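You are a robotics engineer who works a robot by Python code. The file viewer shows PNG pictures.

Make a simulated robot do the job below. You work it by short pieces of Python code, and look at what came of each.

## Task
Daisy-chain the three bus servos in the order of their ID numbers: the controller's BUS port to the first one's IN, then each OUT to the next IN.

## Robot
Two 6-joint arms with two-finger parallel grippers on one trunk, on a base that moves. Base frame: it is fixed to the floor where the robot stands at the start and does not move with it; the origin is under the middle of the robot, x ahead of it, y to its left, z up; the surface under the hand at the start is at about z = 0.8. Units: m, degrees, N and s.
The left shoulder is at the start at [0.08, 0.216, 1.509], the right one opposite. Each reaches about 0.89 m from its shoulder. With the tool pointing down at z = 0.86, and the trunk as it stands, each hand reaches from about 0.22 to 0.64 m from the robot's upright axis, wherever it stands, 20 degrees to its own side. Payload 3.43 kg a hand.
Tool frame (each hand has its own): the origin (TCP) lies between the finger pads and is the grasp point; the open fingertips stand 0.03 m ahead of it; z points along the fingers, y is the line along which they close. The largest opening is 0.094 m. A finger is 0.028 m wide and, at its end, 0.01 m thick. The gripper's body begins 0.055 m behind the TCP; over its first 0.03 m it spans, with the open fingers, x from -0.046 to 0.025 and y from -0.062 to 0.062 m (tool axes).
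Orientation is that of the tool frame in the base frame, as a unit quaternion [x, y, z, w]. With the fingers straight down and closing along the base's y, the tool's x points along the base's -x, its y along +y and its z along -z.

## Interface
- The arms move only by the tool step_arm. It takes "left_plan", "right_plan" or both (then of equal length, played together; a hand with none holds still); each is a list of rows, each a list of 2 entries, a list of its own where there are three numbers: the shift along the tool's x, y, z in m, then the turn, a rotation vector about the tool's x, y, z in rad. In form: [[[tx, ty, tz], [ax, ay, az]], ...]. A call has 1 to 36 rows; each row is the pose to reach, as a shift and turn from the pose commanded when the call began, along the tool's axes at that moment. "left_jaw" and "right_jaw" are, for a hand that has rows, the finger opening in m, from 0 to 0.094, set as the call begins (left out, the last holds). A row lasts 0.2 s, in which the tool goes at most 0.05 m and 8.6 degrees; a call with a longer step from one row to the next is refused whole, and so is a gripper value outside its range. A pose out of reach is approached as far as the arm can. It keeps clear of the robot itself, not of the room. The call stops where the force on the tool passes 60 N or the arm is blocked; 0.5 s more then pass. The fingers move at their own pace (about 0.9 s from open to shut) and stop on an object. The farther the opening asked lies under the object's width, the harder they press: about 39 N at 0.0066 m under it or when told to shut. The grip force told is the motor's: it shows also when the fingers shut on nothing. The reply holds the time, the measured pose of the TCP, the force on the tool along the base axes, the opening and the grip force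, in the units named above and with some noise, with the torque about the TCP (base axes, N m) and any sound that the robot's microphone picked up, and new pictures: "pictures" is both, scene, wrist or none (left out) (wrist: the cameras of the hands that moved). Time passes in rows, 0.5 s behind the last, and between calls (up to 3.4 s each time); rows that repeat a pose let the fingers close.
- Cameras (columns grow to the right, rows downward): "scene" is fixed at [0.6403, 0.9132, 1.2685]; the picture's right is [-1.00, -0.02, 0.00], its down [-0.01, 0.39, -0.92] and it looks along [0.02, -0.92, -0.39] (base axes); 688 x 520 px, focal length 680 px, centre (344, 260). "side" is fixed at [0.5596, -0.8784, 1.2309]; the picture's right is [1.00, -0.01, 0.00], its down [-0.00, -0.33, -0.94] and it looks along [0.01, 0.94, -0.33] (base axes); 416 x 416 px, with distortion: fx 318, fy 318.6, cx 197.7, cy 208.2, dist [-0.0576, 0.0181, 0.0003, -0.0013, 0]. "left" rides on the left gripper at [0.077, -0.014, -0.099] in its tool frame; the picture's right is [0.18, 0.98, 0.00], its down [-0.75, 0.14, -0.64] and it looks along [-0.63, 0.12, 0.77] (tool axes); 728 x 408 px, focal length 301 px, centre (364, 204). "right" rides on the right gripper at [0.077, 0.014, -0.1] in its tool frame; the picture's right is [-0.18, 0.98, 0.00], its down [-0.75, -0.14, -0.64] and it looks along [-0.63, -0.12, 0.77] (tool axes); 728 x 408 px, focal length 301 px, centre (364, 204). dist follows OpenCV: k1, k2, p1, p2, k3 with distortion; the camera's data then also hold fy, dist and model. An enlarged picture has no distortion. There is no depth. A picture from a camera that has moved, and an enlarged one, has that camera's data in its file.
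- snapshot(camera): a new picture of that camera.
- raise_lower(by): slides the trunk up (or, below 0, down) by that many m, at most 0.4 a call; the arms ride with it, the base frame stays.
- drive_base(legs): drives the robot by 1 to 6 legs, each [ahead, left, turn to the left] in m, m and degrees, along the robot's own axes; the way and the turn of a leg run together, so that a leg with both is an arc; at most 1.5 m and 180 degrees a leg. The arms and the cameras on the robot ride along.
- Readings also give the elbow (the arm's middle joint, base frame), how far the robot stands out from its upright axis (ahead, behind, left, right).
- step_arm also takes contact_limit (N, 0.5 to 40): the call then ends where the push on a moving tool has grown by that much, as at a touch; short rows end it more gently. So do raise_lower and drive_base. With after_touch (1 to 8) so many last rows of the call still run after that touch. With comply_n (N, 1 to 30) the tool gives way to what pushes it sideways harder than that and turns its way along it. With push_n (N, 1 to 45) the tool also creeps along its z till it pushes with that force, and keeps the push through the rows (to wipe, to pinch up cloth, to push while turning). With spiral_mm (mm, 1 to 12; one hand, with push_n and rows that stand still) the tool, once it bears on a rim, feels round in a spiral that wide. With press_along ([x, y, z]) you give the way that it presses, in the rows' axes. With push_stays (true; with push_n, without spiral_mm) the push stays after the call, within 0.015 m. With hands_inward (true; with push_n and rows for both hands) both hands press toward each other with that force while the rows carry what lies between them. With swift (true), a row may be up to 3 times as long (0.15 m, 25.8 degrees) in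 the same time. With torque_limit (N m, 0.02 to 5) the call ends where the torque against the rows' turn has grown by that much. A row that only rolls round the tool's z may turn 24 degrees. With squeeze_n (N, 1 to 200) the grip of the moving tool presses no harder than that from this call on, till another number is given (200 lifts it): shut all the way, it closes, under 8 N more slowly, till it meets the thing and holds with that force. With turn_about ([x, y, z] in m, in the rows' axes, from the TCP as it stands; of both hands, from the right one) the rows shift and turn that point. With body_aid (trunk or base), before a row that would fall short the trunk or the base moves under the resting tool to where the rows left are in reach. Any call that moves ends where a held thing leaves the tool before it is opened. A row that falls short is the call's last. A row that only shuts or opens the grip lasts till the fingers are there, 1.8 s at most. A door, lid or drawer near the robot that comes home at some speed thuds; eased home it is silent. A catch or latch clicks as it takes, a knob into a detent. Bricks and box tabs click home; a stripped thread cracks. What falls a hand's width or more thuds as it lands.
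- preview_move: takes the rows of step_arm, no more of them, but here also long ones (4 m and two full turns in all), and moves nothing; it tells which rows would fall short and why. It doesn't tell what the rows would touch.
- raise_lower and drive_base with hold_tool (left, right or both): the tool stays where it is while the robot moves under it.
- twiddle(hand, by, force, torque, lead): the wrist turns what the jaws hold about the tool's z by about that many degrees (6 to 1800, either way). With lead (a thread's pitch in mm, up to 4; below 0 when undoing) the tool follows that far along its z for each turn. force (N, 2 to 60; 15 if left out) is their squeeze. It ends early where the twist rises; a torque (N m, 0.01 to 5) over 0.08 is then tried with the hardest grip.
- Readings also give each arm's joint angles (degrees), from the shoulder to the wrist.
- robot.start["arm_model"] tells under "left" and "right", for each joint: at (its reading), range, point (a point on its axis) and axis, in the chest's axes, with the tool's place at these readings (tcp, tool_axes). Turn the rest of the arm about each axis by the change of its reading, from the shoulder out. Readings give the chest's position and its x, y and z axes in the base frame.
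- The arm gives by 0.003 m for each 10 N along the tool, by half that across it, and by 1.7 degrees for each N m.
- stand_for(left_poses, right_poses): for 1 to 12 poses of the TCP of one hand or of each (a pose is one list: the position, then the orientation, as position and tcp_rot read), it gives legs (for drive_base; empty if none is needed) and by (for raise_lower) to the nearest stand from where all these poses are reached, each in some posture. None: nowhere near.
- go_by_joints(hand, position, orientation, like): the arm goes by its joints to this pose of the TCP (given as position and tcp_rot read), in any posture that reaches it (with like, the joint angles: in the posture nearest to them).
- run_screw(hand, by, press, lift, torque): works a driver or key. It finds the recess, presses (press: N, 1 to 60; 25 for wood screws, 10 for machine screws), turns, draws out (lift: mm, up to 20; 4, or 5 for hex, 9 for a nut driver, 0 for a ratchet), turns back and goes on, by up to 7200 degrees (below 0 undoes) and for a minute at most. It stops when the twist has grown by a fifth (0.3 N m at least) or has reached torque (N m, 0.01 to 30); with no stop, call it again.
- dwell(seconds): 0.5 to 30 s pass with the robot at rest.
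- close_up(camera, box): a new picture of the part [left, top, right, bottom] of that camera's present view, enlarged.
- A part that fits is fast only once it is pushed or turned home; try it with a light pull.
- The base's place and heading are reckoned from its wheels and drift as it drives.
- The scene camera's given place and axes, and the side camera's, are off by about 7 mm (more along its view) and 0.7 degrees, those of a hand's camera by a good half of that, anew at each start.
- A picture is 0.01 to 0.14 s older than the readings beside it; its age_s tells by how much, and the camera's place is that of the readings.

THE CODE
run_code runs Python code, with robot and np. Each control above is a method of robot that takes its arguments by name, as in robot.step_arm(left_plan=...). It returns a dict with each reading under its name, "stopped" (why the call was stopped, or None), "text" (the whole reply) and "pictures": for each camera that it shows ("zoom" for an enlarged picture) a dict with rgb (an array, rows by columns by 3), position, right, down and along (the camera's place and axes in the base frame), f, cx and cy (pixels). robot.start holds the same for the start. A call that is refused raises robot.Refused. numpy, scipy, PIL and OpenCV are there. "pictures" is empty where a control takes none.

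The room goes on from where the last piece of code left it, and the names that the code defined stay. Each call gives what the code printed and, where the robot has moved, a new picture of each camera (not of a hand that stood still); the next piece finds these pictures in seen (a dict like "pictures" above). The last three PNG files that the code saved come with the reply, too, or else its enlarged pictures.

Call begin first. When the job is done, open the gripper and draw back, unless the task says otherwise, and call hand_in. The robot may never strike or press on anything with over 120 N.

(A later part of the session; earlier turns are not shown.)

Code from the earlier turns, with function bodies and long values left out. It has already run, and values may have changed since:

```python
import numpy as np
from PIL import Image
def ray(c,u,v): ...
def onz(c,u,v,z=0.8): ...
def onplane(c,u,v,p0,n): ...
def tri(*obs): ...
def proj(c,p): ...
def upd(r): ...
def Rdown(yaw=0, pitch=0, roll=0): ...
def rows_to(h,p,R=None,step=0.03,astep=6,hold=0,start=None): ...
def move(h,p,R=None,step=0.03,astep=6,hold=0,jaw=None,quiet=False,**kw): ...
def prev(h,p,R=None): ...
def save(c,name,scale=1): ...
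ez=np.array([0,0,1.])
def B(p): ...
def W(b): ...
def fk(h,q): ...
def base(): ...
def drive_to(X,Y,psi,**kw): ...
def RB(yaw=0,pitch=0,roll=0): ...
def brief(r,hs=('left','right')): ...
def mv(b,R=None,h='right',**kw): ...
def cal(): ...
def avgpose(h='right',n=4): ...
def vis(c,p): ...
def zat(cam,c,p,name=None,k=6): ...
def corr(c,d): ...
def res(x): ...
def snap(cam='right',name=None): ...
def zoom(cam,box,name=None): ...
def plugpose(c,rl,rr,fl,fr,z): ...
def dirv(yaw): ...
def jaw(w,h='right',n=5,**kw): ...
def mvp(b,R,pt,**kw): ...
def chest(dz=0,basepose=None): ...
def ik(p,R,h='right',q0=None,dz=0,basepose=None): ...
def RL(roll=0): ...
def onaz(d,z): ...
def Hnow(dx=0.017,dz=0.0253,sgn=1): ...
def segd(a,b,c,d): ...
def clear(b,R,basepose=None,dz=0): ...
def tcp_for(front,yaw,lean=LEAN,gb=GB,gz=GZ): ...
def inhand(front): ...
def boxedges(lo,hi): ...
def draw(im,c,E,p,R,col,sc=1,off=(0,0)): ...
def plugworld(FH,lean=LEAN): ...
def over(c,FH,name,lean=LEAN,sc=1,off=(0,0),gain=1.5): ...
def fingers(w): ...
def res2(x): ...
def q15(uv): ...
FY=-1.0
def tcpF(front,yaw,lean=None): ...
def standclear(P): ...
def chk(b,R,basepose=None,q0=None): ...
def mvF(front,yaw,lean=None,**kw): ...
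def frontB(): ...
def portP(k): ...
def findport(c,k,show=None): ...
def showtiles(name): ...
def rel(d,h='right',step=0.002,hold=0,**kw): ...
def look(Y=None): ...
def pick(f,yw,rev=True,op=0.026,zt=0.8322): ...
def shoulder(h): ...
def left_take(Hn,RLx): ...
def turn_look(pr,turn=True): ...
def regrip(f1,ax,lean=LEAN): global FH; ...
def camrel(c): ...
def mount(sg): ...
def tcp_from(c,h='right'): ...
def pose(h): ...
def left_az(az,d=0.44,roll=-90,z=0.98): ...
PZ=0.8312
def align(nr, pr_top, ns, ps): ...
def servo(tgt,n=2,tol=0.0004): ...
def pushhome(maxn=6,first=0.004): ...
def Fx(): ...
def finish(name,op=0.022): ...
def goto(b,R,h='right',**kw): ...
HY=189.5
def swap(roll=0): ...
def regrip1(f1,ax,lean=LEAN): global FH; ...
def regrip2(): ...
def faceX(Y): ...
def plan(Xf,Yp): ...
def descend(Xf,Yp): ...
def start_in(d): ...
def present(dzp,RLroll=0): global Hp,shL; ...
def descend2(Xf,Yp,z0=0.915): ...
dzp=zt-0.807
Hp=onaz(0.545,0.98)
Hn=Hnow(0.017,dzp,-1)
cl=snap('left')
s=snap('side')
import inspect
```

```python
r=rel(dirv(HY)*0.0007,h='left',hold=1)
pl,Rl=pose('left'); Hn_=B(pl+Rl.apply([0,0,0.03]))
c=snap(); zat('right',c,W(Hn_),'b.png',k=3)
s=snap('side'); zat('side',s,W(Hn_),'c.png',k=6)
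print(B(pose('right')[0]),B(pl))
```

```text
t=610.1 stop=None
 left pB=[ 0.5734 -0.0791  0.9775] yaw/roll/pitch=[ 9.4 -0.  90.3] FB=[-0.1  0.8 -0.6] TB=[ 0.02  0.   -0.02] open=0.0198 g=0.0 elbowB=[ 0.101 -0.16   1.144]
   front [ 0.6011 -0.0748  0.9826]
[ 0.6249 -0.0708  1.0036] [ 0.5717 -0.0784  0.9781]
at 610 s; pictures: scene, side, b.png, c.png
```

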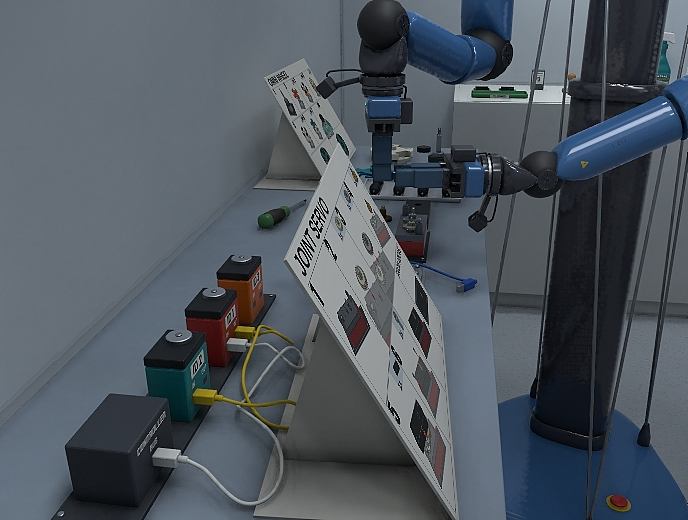

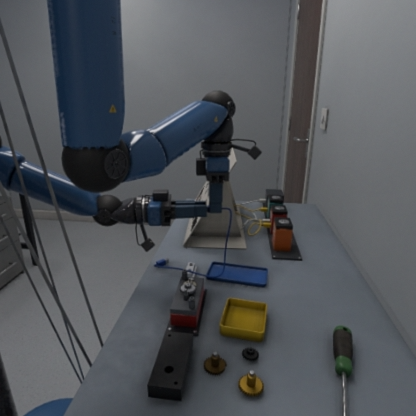

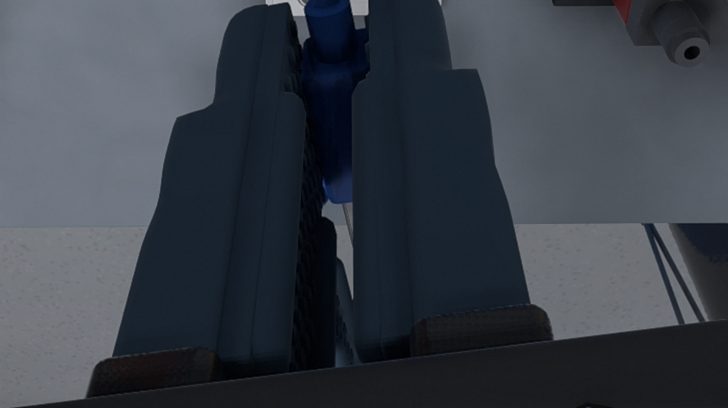

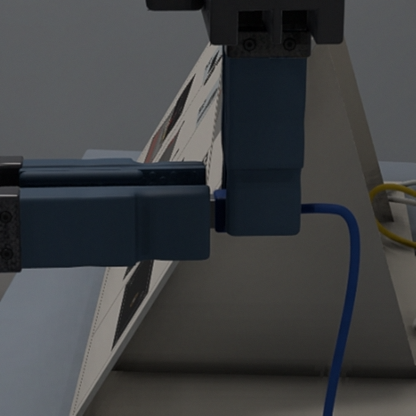

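```python
pr=swap(-90); z,ax=turn_look(pr,turn=False)
```

```text
t=612.1 stop=None
 left pB=[ 0.5736 -0.0795  0.9784] yaw/roll/pitch=[ 9.4 -0.  90.2] FB=[ 0.6 -1.2  0. ] TB=[ 0.02  0.01 -0.09] open=0.0072 g=30.6 elbowB=[ 0.103 -0.162  1.142]
t=612.1 stop=None
 right pB=[ 0.6235 -0.0712  1.0029] yaw/roll/pitch=[-170.4    0.    -0. ] FB=[ 1.1  1.7 -1.5] TB=[ 0.06 -0.06 -0.02] open=0.0112 g=26.9 elbowB=[ 0.464 -0.34   1.142]
t=613.3 stop=None
 right pB=[ 0.6236 -0.0712  1.0026] yaw/roll/pitch=[-170.4    0.1    0.1] FB=[ 0.2 -0.3 -0.2] TB=[ 0.01 -0.01  0.01] open=0.0299 g=0.1 elbowB=[ 0.464 -0.34   1.142]
t=614.0 stop=None
 right pB=[ 0.6232 -0.0691  1.0328] yaw/roll/pitch=[-170.4    0.    -0. ] FB=[-0.9  0.6  0.3] TB=[-0.04 -0.03 -0.04] open=0.0299 g=0.1 elbowB=[ 0.469 -0.332  1.14 ]
t=617.0 stop=None
 left pB=[ 0.5743 -0.0794  0.9801] yaw/roll/pitch=[-126.1  -89.9 -134.4] FB=[0.5 0.5 0.3] TB=[-0.    0.02  0.  ] open=0.0072 g=30.1 elbowB=[ 0.101 -0.162  1.144]
t=617.6 stop=None
 right pB=[ 0.6271 -0.0697  1.0306] yaw/roll/pitch=[-170.4   -0.     0.1] FB=[ 0.3  0.1 -0.2] TB=[-0.04 -0.03  0.01] open=0.0299 g=0.1 elbowB=[ 0.47  -0.328  1.141]
left axis point [ 0.607  -0.0742  0.9783]
at 618 s; pictures: scene, right, left, side, a.png
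```

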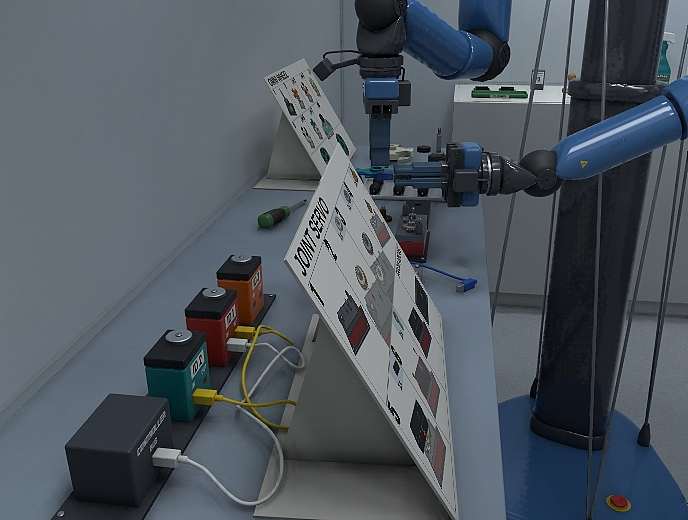

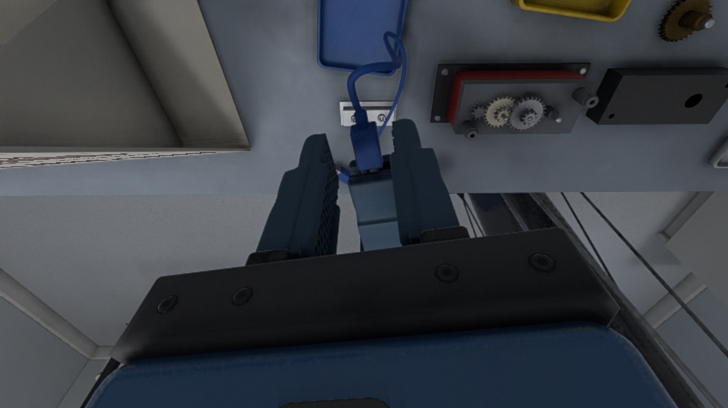

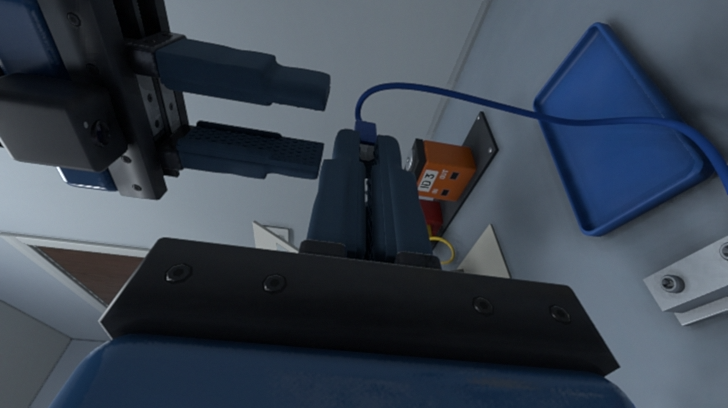

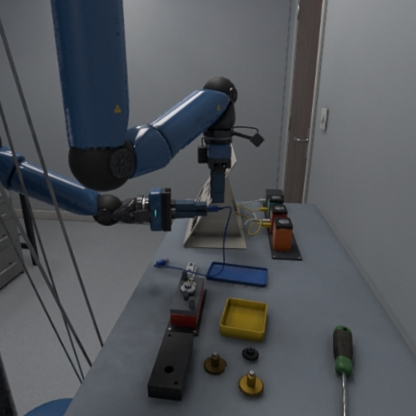

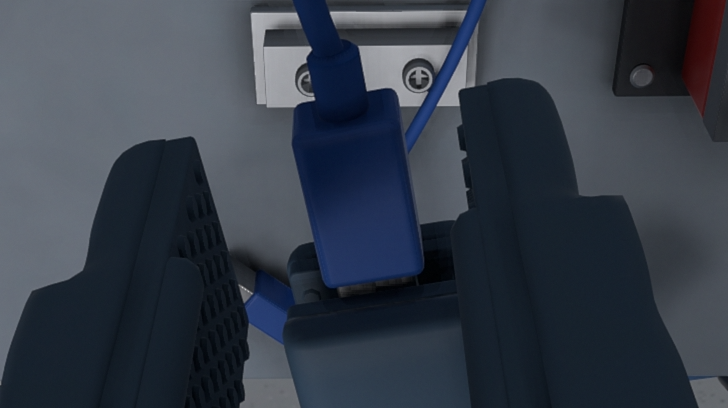

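```python
f1,y1=plugpose(z,(292,145),(402,128),(324,290),(426,276),ax[2]+0.0055)
print(f1,y1,ax)
regrip1(f1-dirv(HY)*0.002,ax)
```

```text
front [ 0.6087 -0.0734  0.9838] len 0.0235 w 0.0148 0.0149 yaw -171.4
[ 0.6087 -0.0734  0.9838] -171.43023046958768 [ 0.607  -0.0742  0.9783]
t=618.7 stop=None
 right pB=[ 0.628  -0.0698  1.0183] yaw/roll/pitch=[-170.4    0.2   -6.1] FB=[-0.8  0.1  0.1] TB=[-0.    0.02  0.01] open=0.0260 g=0.1 elbowB=[ 0.46  -0.347  1.144]
t=620.4 stop=None
 right pB=[ 0.6289 -0.0705  0.9997] yaw/roll/pitch=[-170.8    0.3   -5.8] FB=[-0.1 -0.5 -0.2] TB=[-0.    0.03  0.06] open=0.0260 g=0.0 elbowB=[ 0.462 -0.351  1.142]
at 620 s; pictures: scene, right, side, a.png, b.png, c.png
```

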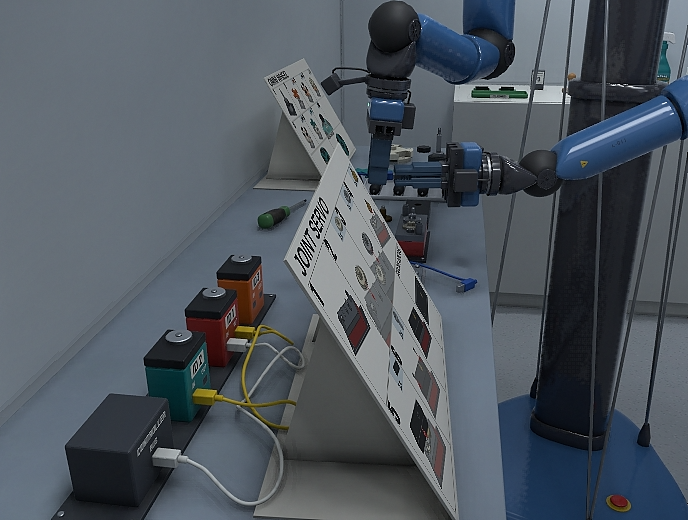

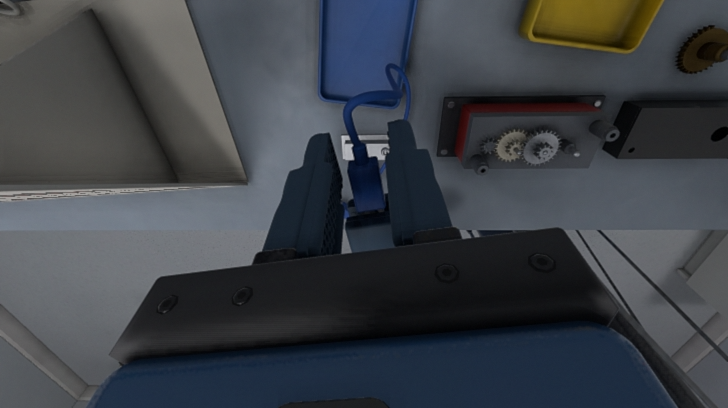

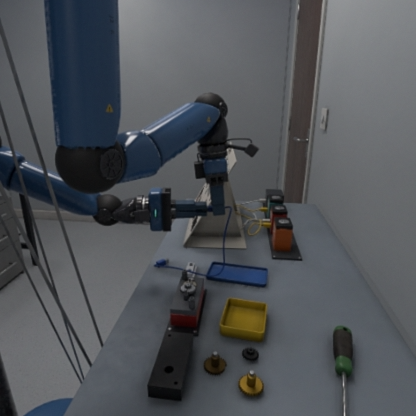

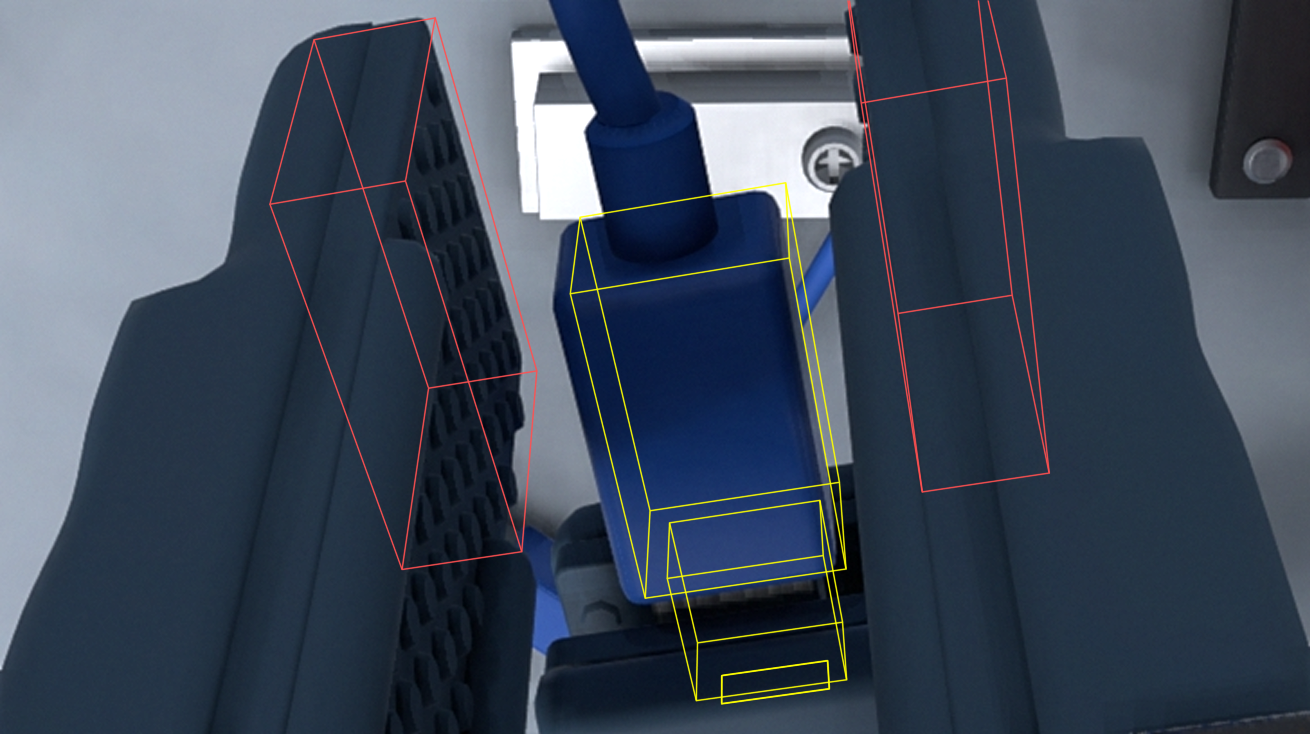

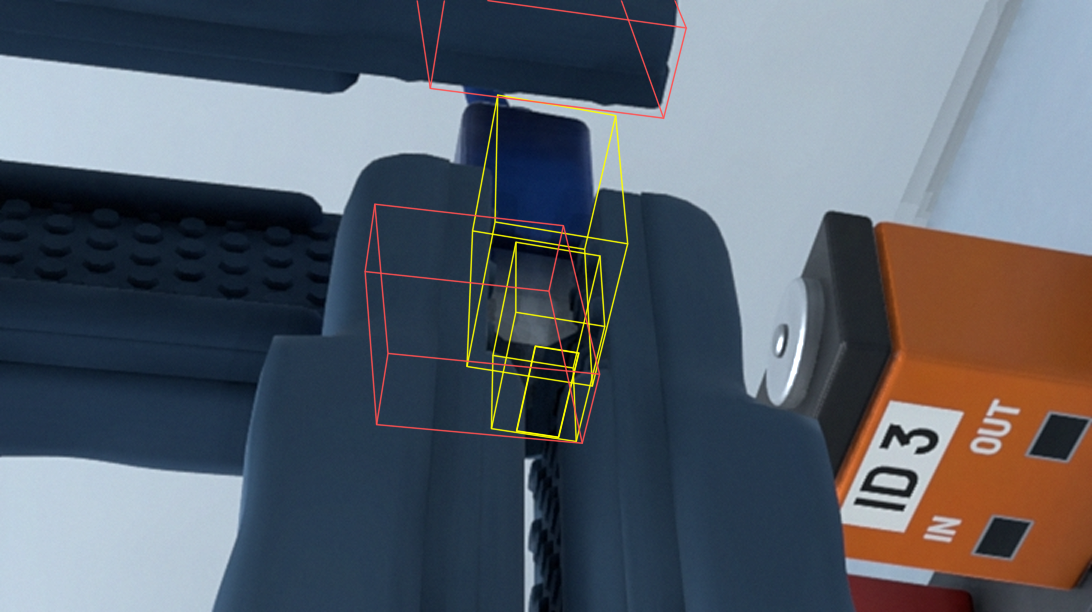

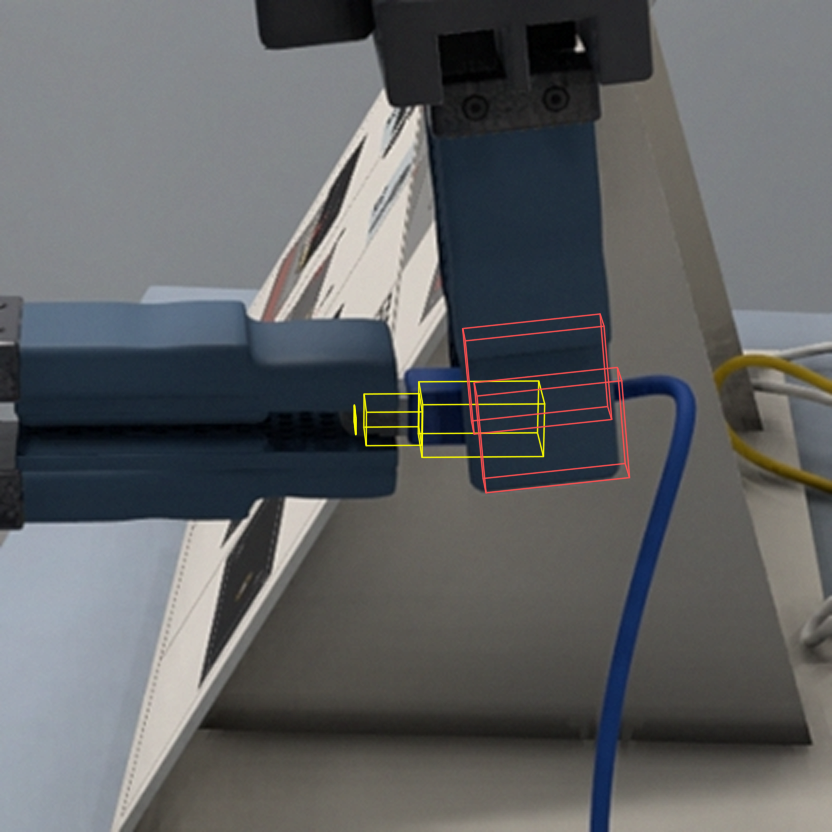

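```python
r=rel(dirv(HY-90)*0.0008+ez*0.0007+dirv(HY)*0.0003,hold=2)
regrip2()
r=left_az(78)
```

```text
t=621.0 stop=None
 right pB=[ 0.6265 -0.0697  1.002 ] yaw/roll/pitch=[-170.8    0.3   -5.8] FB=[ 0.6 -0.   0.1] TB=[ 0.02  0.02 -0.02] open=0.0260 g=0.1 elbowB=[ 0.462 -0.351  1.142]
   front [ 0.6054 -0.0739  0.977 ]
t=622.6 stop=None
 right pB=[ 0.6267 -0.0699  1.0017] yaw/roll/pitch=[-170.8   -0.3   -6.1] FB=[-0.1 -0.5 -0.2] TB=[-0.03 -0.02  0.03] open=0.0140 g=38.6 elbowB=[ 0.455 -0.349  1.143]
t=622.6 stop=None
 left pB=[ 0.574  -0.0792  0.98  ] yaw/roll/pitch=[-36.  -89.9 135.7] FB=[-0.1  1.   0.6] TB=[ 0.01 -0.02  0.04] open=0.0072 g=30.4 elbowB=[ 0.101 -0.162  1.144]
t=623.8 stop=None
 left pB=[ 0.5742 -0.079   0.9798] yaw/roll/pitch=[-36.  -89.9 135.7] FB=[ 0.2 -0.3  0.3] TB=[ 0.03 -0.01 -0.02] open=0.0200 g=0.0 elbowB=[ 0.101 -0.162  1.144]
t=625.2 stop=None
 left pB=[ 0.5146 -0.0901  0.9798] yaw/roll/pitch=[-36.  -89.9 135.7] FB=[ 0.5 -0.3  0.1] TB=[ 0.02 -0.03  0.02] open=0.0200 g=0.0 elbowB=[ 0.042 -0.172  1.144]
t=631.0 stop=None
 left pB=[0.1672 0.2624 0.9812] yaw/roll/pitch=[ 88.2 -89.8  79.9] FB=[-0.1 -0.  -0.6] TB=[0.   0.05 0.01] open=0.0200 g=0.1 elbowB=[ 0.064 -0.206  1.145]
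at 631 s; pictures: scene, right, left, side, a.png
```

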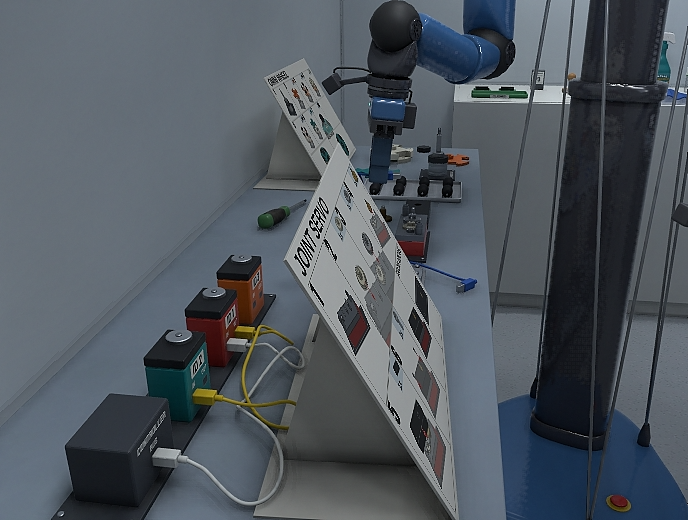

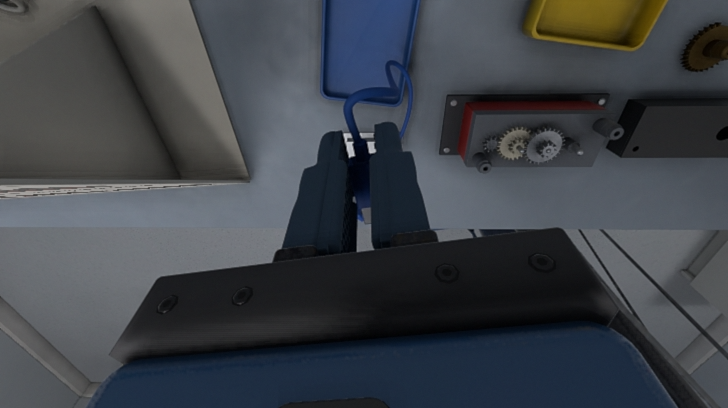

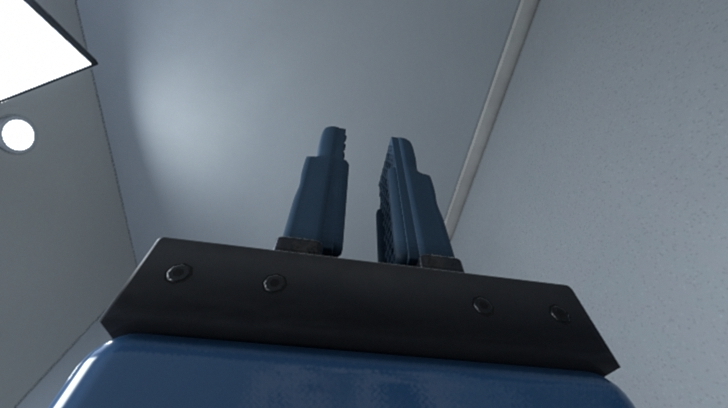

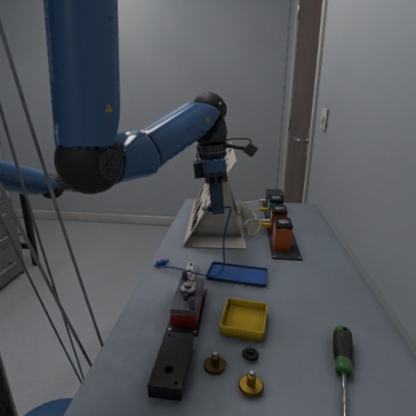

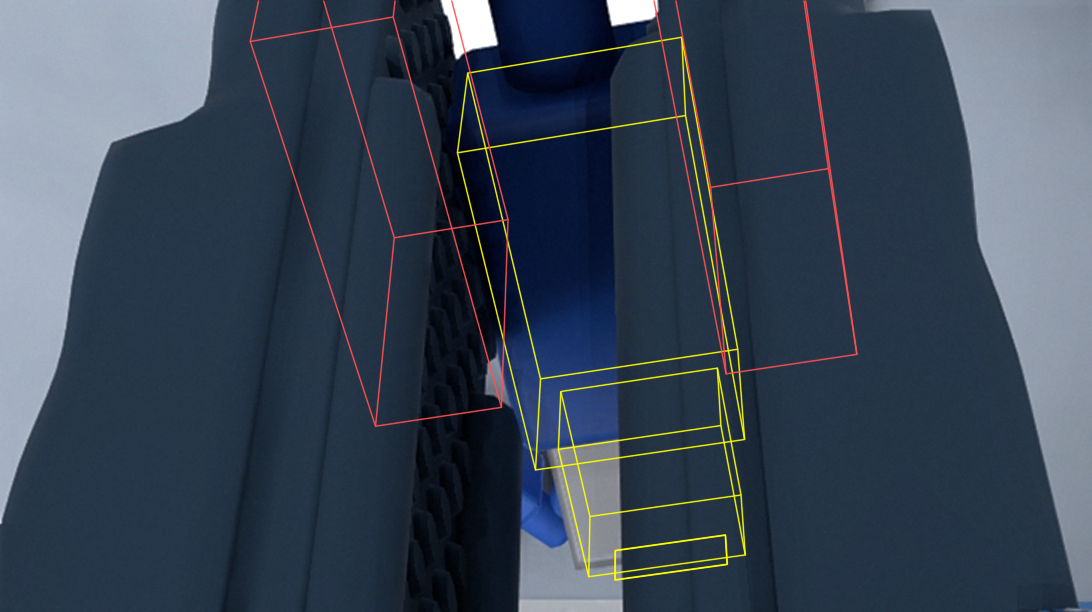

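```python
s=snap('side'); zat('side',s,W(np.array([0.57,-0.06,0.83])),'a.png',k=3)
s=snap('scene'); zat('scene',s,W(np.array([0.53,-0.06,0.81])),'b.png',k=5)
r=mvF([0.64,-0.06,0.985],160,step=0.012,astep=5)
s=snap('side'); zat('side',s,W(np.array([0.57,-0.06,0.83])),'c.png',k=3)
```

```text
t=632.6 stop=None
 right pB=[ 0.6614 -0.0666  1.0073] yaw/roll/pitch=[160.    0.5  -6. ] FB=[-0.  -0.4 -1.1] TB=[0.02 0.   0.04] open=0.0140 g=39.3 elbowB=[ 0.473 -0.319  1.142]
at 633 s; pictures: scene, right, side, a.png, b.png, c.png
```

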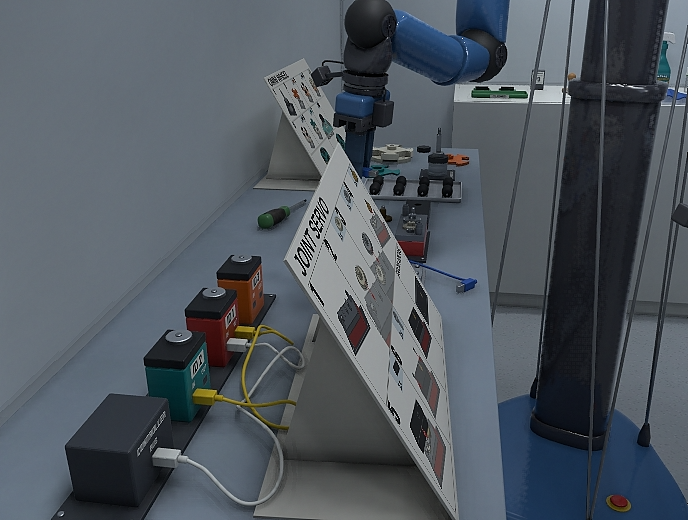

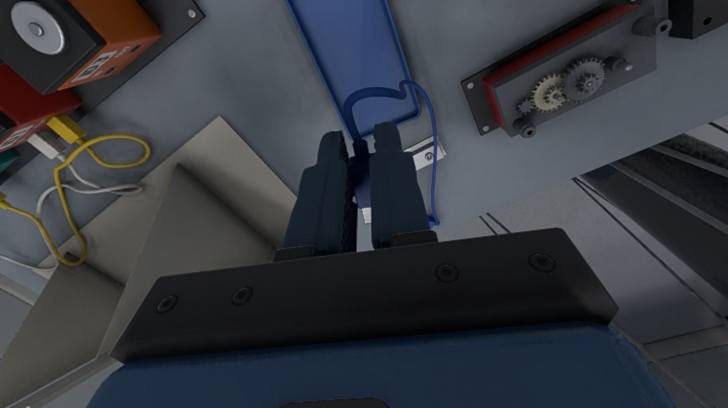

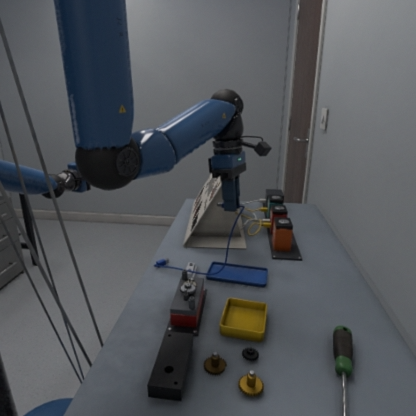

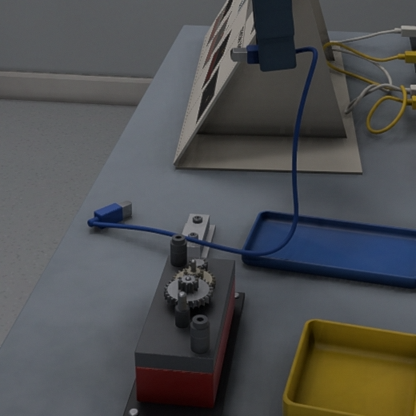

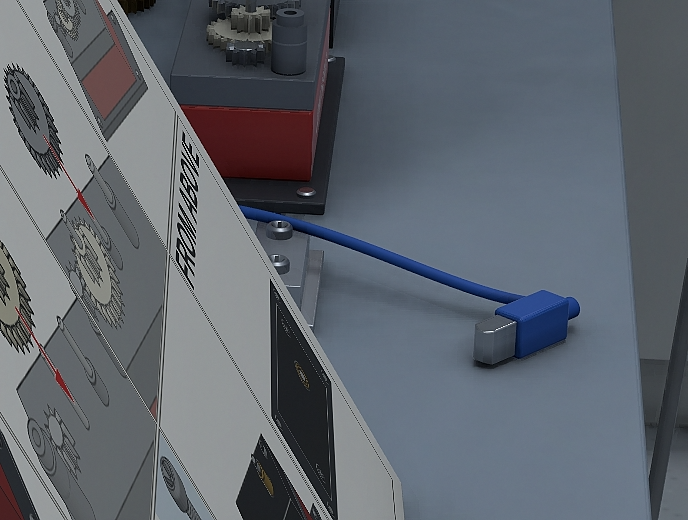

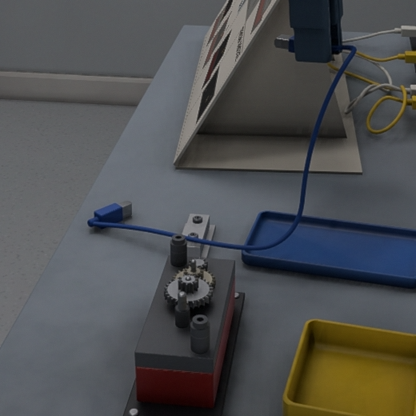

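```python
r=mvF([0.70,-0.035,1.01],130,step=0.012,astep=5)
s=snap('side'); zat('side',s,W(np.array([0.62,-0.03,0.88])),'a.png',k=2.2)
r=mvF([0.755,0.0,1.0],70,step=0.012,astep=5)
s=snap('side'); zat('side',s,W(np.array([0.62,-0.03,0.88])),'b.png',k=2.2)
```

```text
t=634.4 stop=None
 right pB=[ 0.712  -0.0518  1.0335] yaw/roll/pitch=[130.   -0.5  -5.9] FB=[-0.3 -0.5 -0.1] TB=[-0.04  0.   -0.01] open=0.0140 g=39.5 elbowB=[ 0.506 -0.28   1.144]
t=637.6 stop=None
 right pB=[ 0.7446 -0.0205  1.0222] yaw/roll/pitch=[70.3  0.  -6.3] FB=[-0.1  0.4  0.1] TB=[0.01 0.01 0.  ] open=0.0140 g=38.5 elbowB=[ 0.545 -0.236  1.161]
at 638 s; pictures: scene, right, side, a.png, b.png
```

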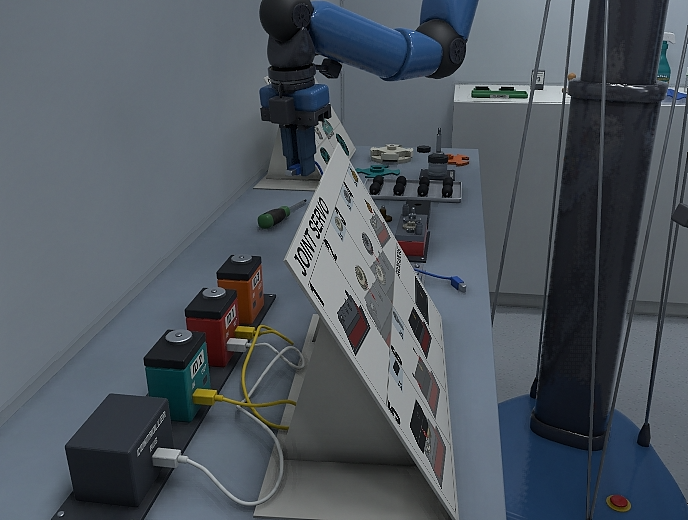

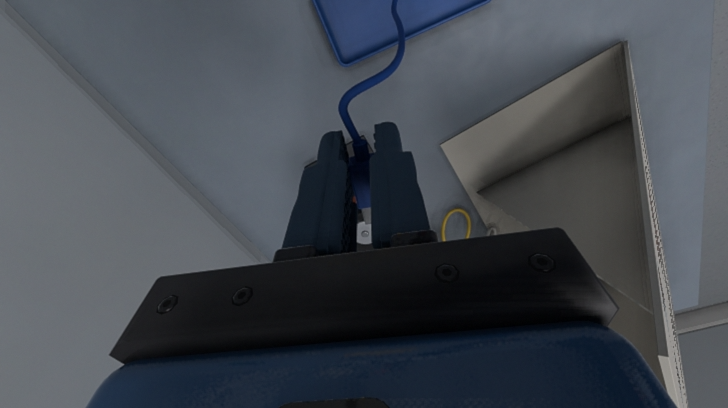

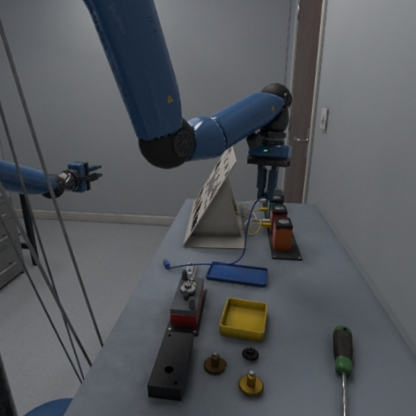

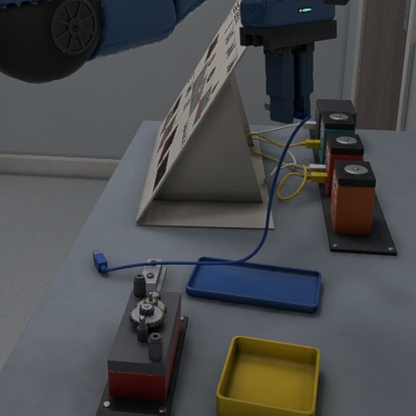

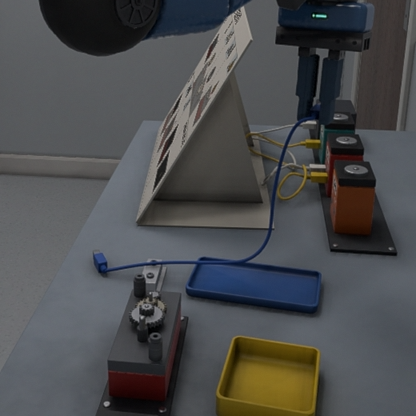

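```python
print(chk(*tcpF([0.80,0.03,1.02],30)),chk(*tcpF([0.815,0.045,1.0],FY)))
r=mvF([0.80,0.03,1.02],30,step=0.008,astep=4)
s=snap('side'); zat('side',s,W(np.array([0.62,-0.03,0.88])),'a.png',k=2.2)
s=snap('scene'); zat('scene',s,W(np.array([0.53,-0.06,0.81])),'b.png',k=5)
```

```text
q3=88 err=0.0000 fore=0.157 elbow=0.259 cam=0.113 q3=80 err=0.0000 fore=0.146 elbow=0.249 cam=0.072
t=640.1 stop=None
 right pB=[0.7792 0.0176 1.0436] yaw/roll/pitch=[29.7  0.5 -6.1] FB=[-0.4 -0.4  0. ] TB=[-0.01 -0.   -0.01] open=0.0140 g=38.7 elbowB=[ 0.588 -0.201  1.181]
at 640 s; pictures: scene, right, side, a.png, b.png
```

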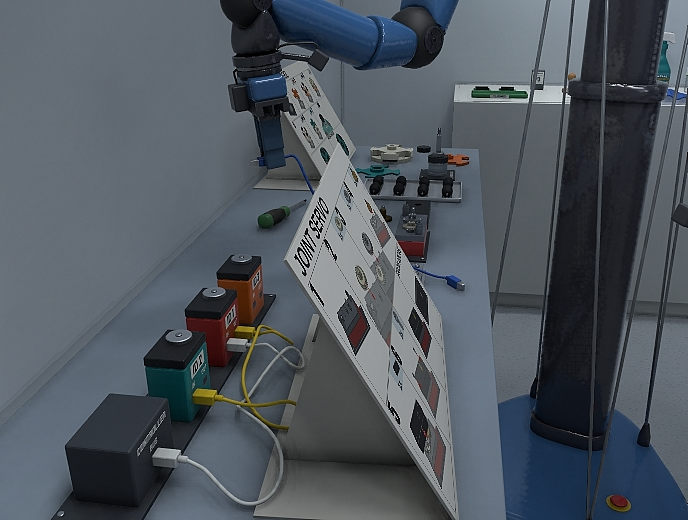

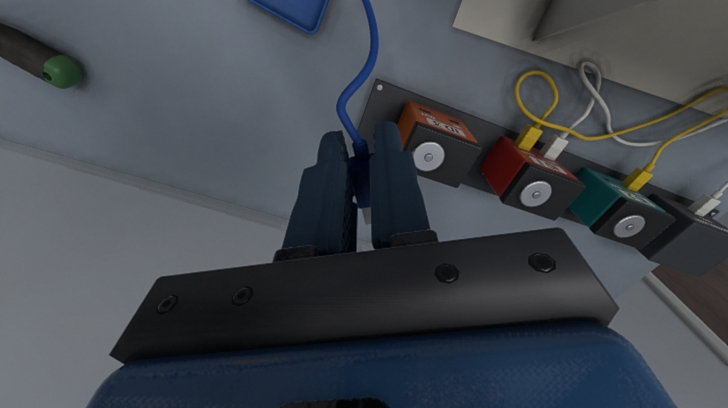

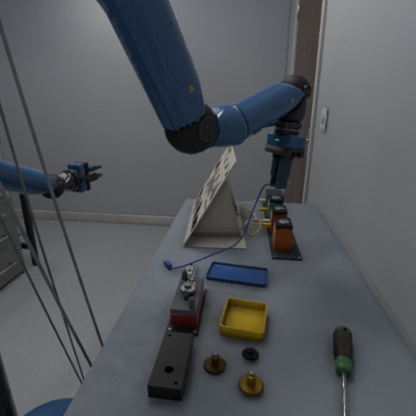

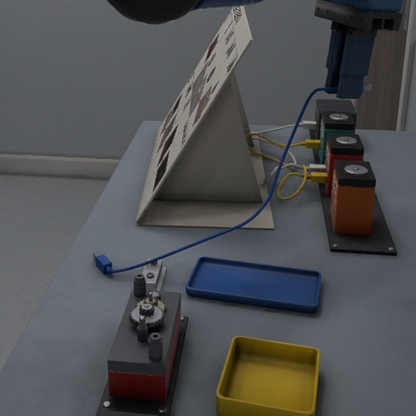

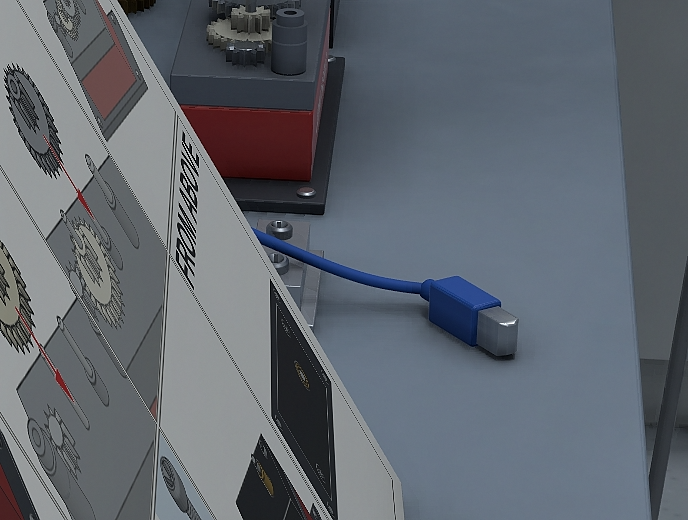

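```python
for fr,yw in [([0.82,0.06,1.01],15),([0.82,0.09,1.0],10),([0.82,0.11,0.99],FY),([0.81,0.11,0.955],FY),([0.797,0.122,0.955],FY)]:
    print(fr,yw,chk(*tcpF(fr,yw)))
plan(0.786,0.122)
```

```text
[0.82, 0.06, 1.01] 15 q3=77 err=0.0000 fore=0.147 elbow=0.241 cam=0.086
[0.82, 0.09, 1.0] 10 q3=69 err=0.0000 fore=0.134 elbow=0.229 cam=0.073
[0.82, 0.11, 0.99] -1.0 q3=62 err=0.0000 fore=0.126 elbow=0.222 cam=0.068
[0.81, 0.11, 0.955] -1.0 q3=57 err=0.0000 fore=0.104 elbow=0.222 cam=0.036
[0.797, 0.122, 0.955] -1.0 q3=57 err=0.0000 fore=0.097 elbow=0.219 cam=0.027
   [0.767 0.122 0.925] -15 q3=47 err=0.0000 fore=0.084 elbow=0.217 cam=0.012
   [0.768 0.122 0.885] -15 q3=30 err=0.0000 fore=0.071 elbow=0.216 cam=0.015
   [0.768 0.122 0.858] -15 q3=12 err=0.0064 fore=0.066 elbow=0.223 cam=0.028
   [0.768 0.122 0.843] -9 q3=12 err=0.0045 fore=0.043 elbow=0.218 cam=0.020
   [0.77  0.122 0.831] -6 q3=12 err=0.0069 fore=0.030 elbow=0.215 cam=0.012
   [0.792 0.122 0.831] -6 q3=12 err=0.0145 fore=0.045 elbow=0.218 cam=0.030
at 640 s; pictures: none, as the robot has not moved
```

```python
r=mvF([0.825,0.07,1.0],FY,step=0.008,astep=4)
r=drive_to(0.25,-0.27,68,contact_limit=3)
print(frontB())
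plan(0.786,0.122)
s=snap('side'); zat('side',s,W(np.array([0.62,-0.03,0.88])),'a.png',k=2.2)
s=snap('scene'); zat('scene',s,W(np.array([0.53,-0.06,0.81])),'b.png',k=5)
```

```text
t=642.4 stop=None
 right pB=[0.803  0.0712 1.0237] yaw/roll/pitch=[-1.1 -0.  -5.8] FB=[0.3 0.1 0. ] TB=[-0.02  0.02  0.01] open=0.0140 g=39.0 elbowB=[ 0.61  -0.165  1.202]
drive None (array([ 0.2486, -0.2747]), np.float64(69.0))
[0.828  0.1109 1.0024]
   [0.767 0.122 0.925] -15 q3=60 err=0.0000 fore=0.073 elbow=0.200 cam=0.012
   [0.768 0.122 0.885] -15 q3=49 err=0.0000 fore=0.058 elbow=0.196 cam=0.015
   [0.768 0.122 0.858] -15 q3=38 err=0.0000 fore=0.050 elbow=0.192 cam=0.028
   [0.768 0.122 0.843] -9 q3=40 err=0.0000 fore=0.029 elbow=0.192 cam=0.020
   [0.77  0.122 0.831] -6 q3=38 err=0.0000 fore=0.018 elbow=0.192 cam=0.012
   [0.792 0.122 0.831] -6 q3=29 err=0.0000 fore=0.037 elbow=0.189 cam=0.030
at 644 s; pictures: scene, right, left, side, a.png, b.png
```

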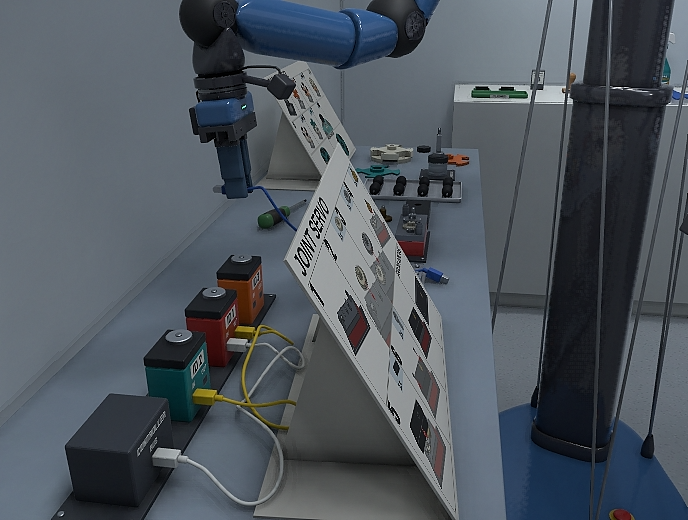

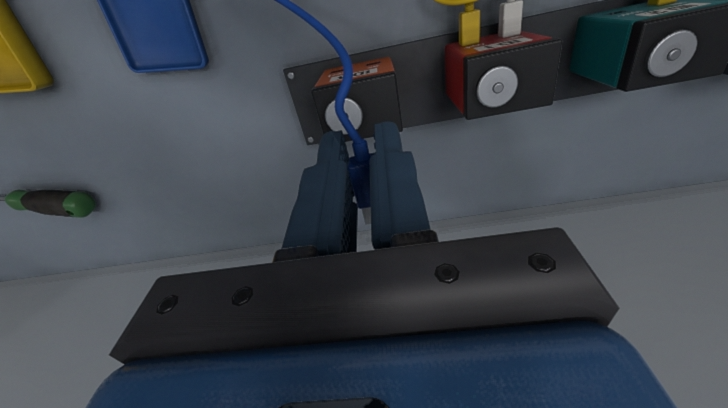

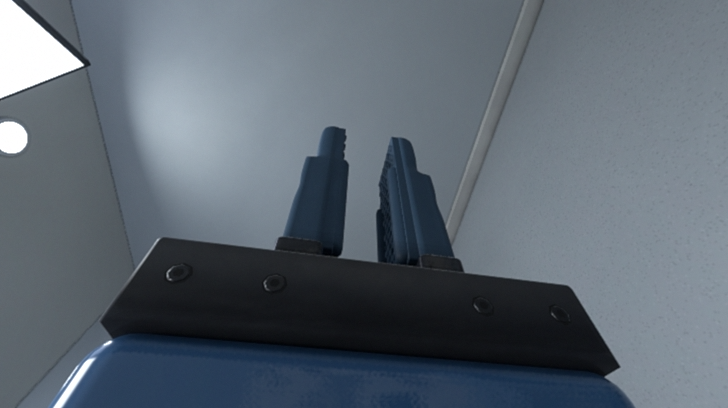

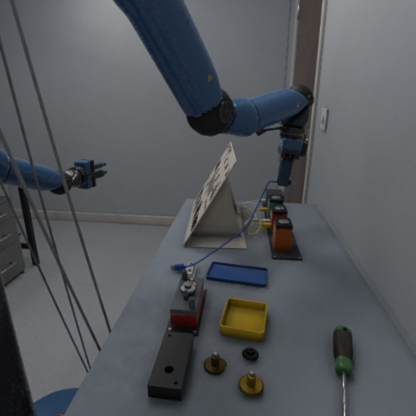

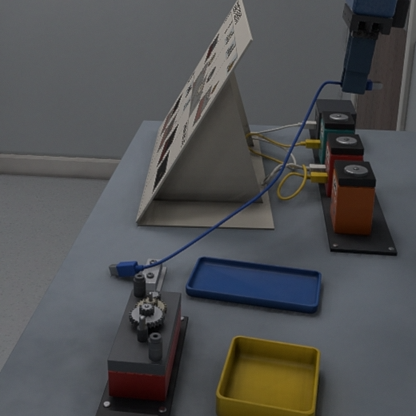

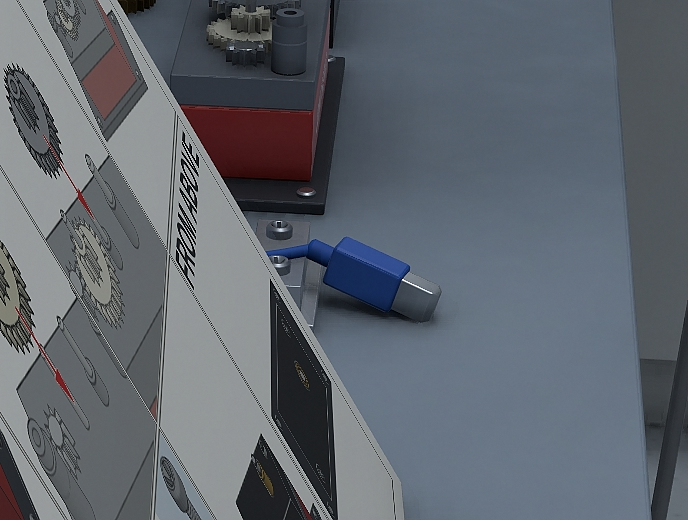

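```python
r=mvF([0.80,0.112,0.955],FY,-8,step=0.008,astep=3,hold=1)
TILES=[]; c=snap()
for k in ['3IN','3OUT']:
    try:
        o=findport(c,k)
        if o: print(k,B(onz(*o,PZ)))
    except Exception as e: print(k,'ERR',repr(e))
if TILES: Image.fromarray(np.hstack(TILES)).save('a.png')
zat('right',c,W(np.array([0.786,0.105,0.84])),'b.png',k=4)
s=snap('scene'); zat('scene',s,W(np.array([0.53,-0.06,0.81])),'c.png',k=5)
```

```text
t=645.9 stop=None
 right pB=[0.7776 0.1145 0.9761] yaw/roll/pitch=[-1.  -0.1 -7.7] FB=[-0.3  0.7  0.5] TB=[ 0.01  0.   -0.03] open=0.0140 g=38.7 elbowB=[ 0.597 -0.13   1.195]
3IN area ratio 1.14 on plane [0.7851 0.1207 0.8478]
3IN [0.7899 0.1201 0.8312]
3OUT area ratio 1.16 on plane [0.785  0.1207 0.8479]
3OUT [0.7899 0.1201 0.8312]
at 646 s; pictures: scene, right, side, a.png, b.png, c.png
```

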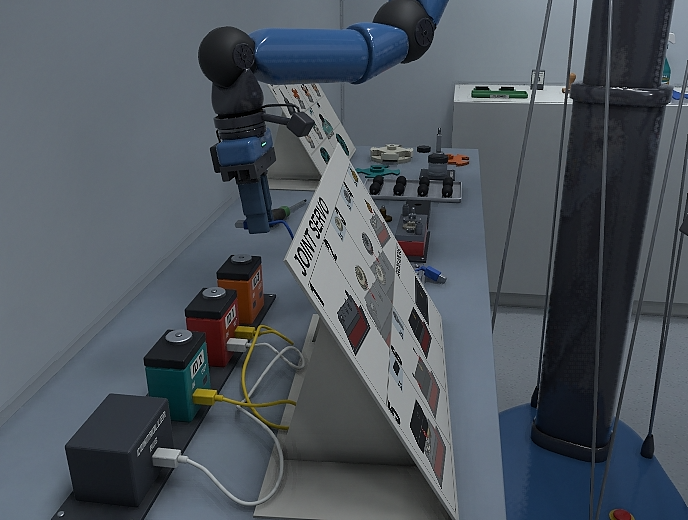

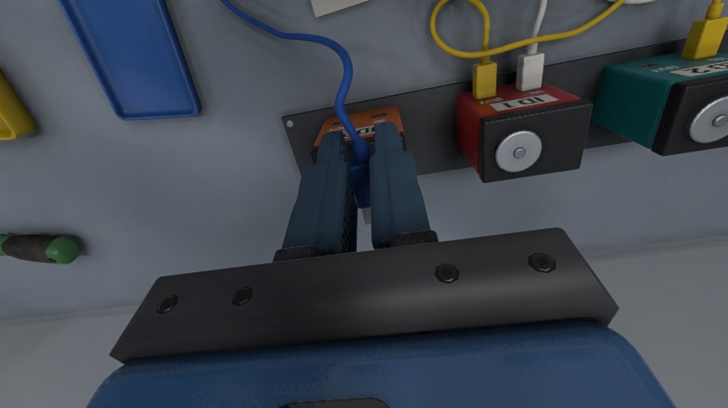

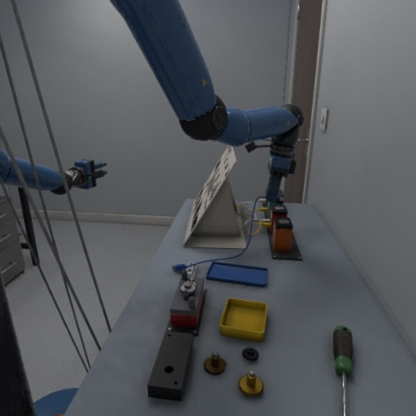

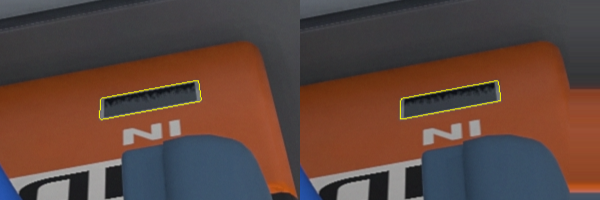

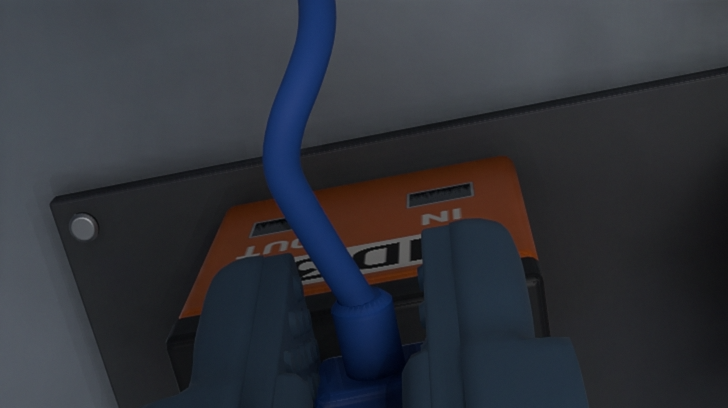

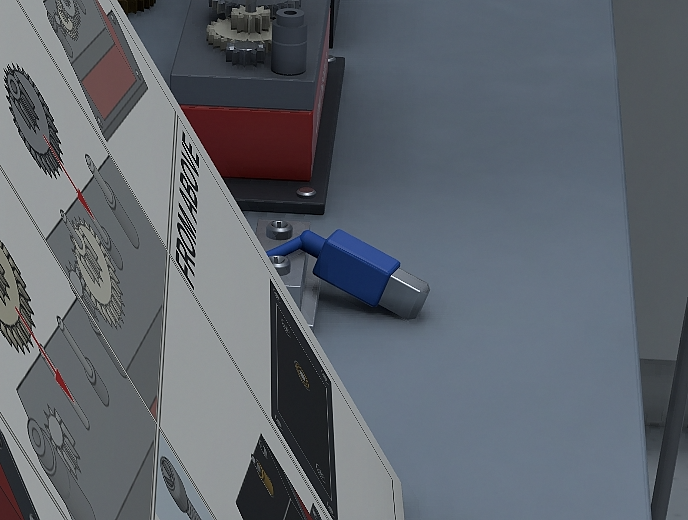

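```python
r=descend(0.788,0.1203)
zr,zs=look()
```

```text
t=646.5 stop=None
 right pB=[0.7753 0.1194 0.9792] yaw/roll/pitch=[-1.1 -0.2 -8.3] FB=[ 0.3 -0.2 -1.1] TB=[-0.03  0.02 -0.01] open=0.0140 g=38.9 elbowB=[ 0.6   -0.129  1.2  ]
t=648.4 stop=None
 right pB=[0.7514 0.122  0.9523] yaw/roll/pitch=[ -1.    0.2 -15. ] FB=[-0.4  0.5  0.1] TB=[ 0.02 -0.03 -0.02] open=0.0140 g=39.1 elbowB=[ 0.604 -0.124  1.198]
t=650.5 stop=None
 right pB=[0.7509 0.1201 0.911 ] yaw/roll/pitch=[ -1.    0.2 -15. ] FB=[ 0.   0.5 -0.6] TB=[-0.03 -0.    0.02] open=0.0140 g=39.1 elbowB=[ 0.61  -0.115  1.208]
t=652.2 stop=None
 right pB=[0.7487 0.1194 0.8843] yaw/roll/pitch=[ -0.9  -0.1 -13.7] FB=[-0.6 -0.2  0.4] TB=[ 0.01  0.01 -0.04] open=0.0140 g=38.7 elbowB=[ 0.618 -0.108  1.217]
t=653.4 stop=None
 right pB=[0.7483 0.1225 0.869 ] yaw/roll/pitch=[-1.   0.3 -9.5] FB=[ 0.5 -0.3  0.4] TB=[-0.02  0.01  0.  ] open=0.0140 g=38.3 elbowB=[ 0.608 -0.108  1.215]
t=654.5 stop=None
 right pB=[0.7475 0.1207 0.8546] yaw/roll/pitch=[-1.  -0.2 -5.8] FB=[0.  0.4 0.6] TB=[-0.    0.01  0.01] open=0.0140 g=38.9 elbowB=[ 0.603 -0.103  1.211]
[0.7711 0.1212 0.8321]
at 655 s; pictures: scene, right, side, a.png, b.png
```

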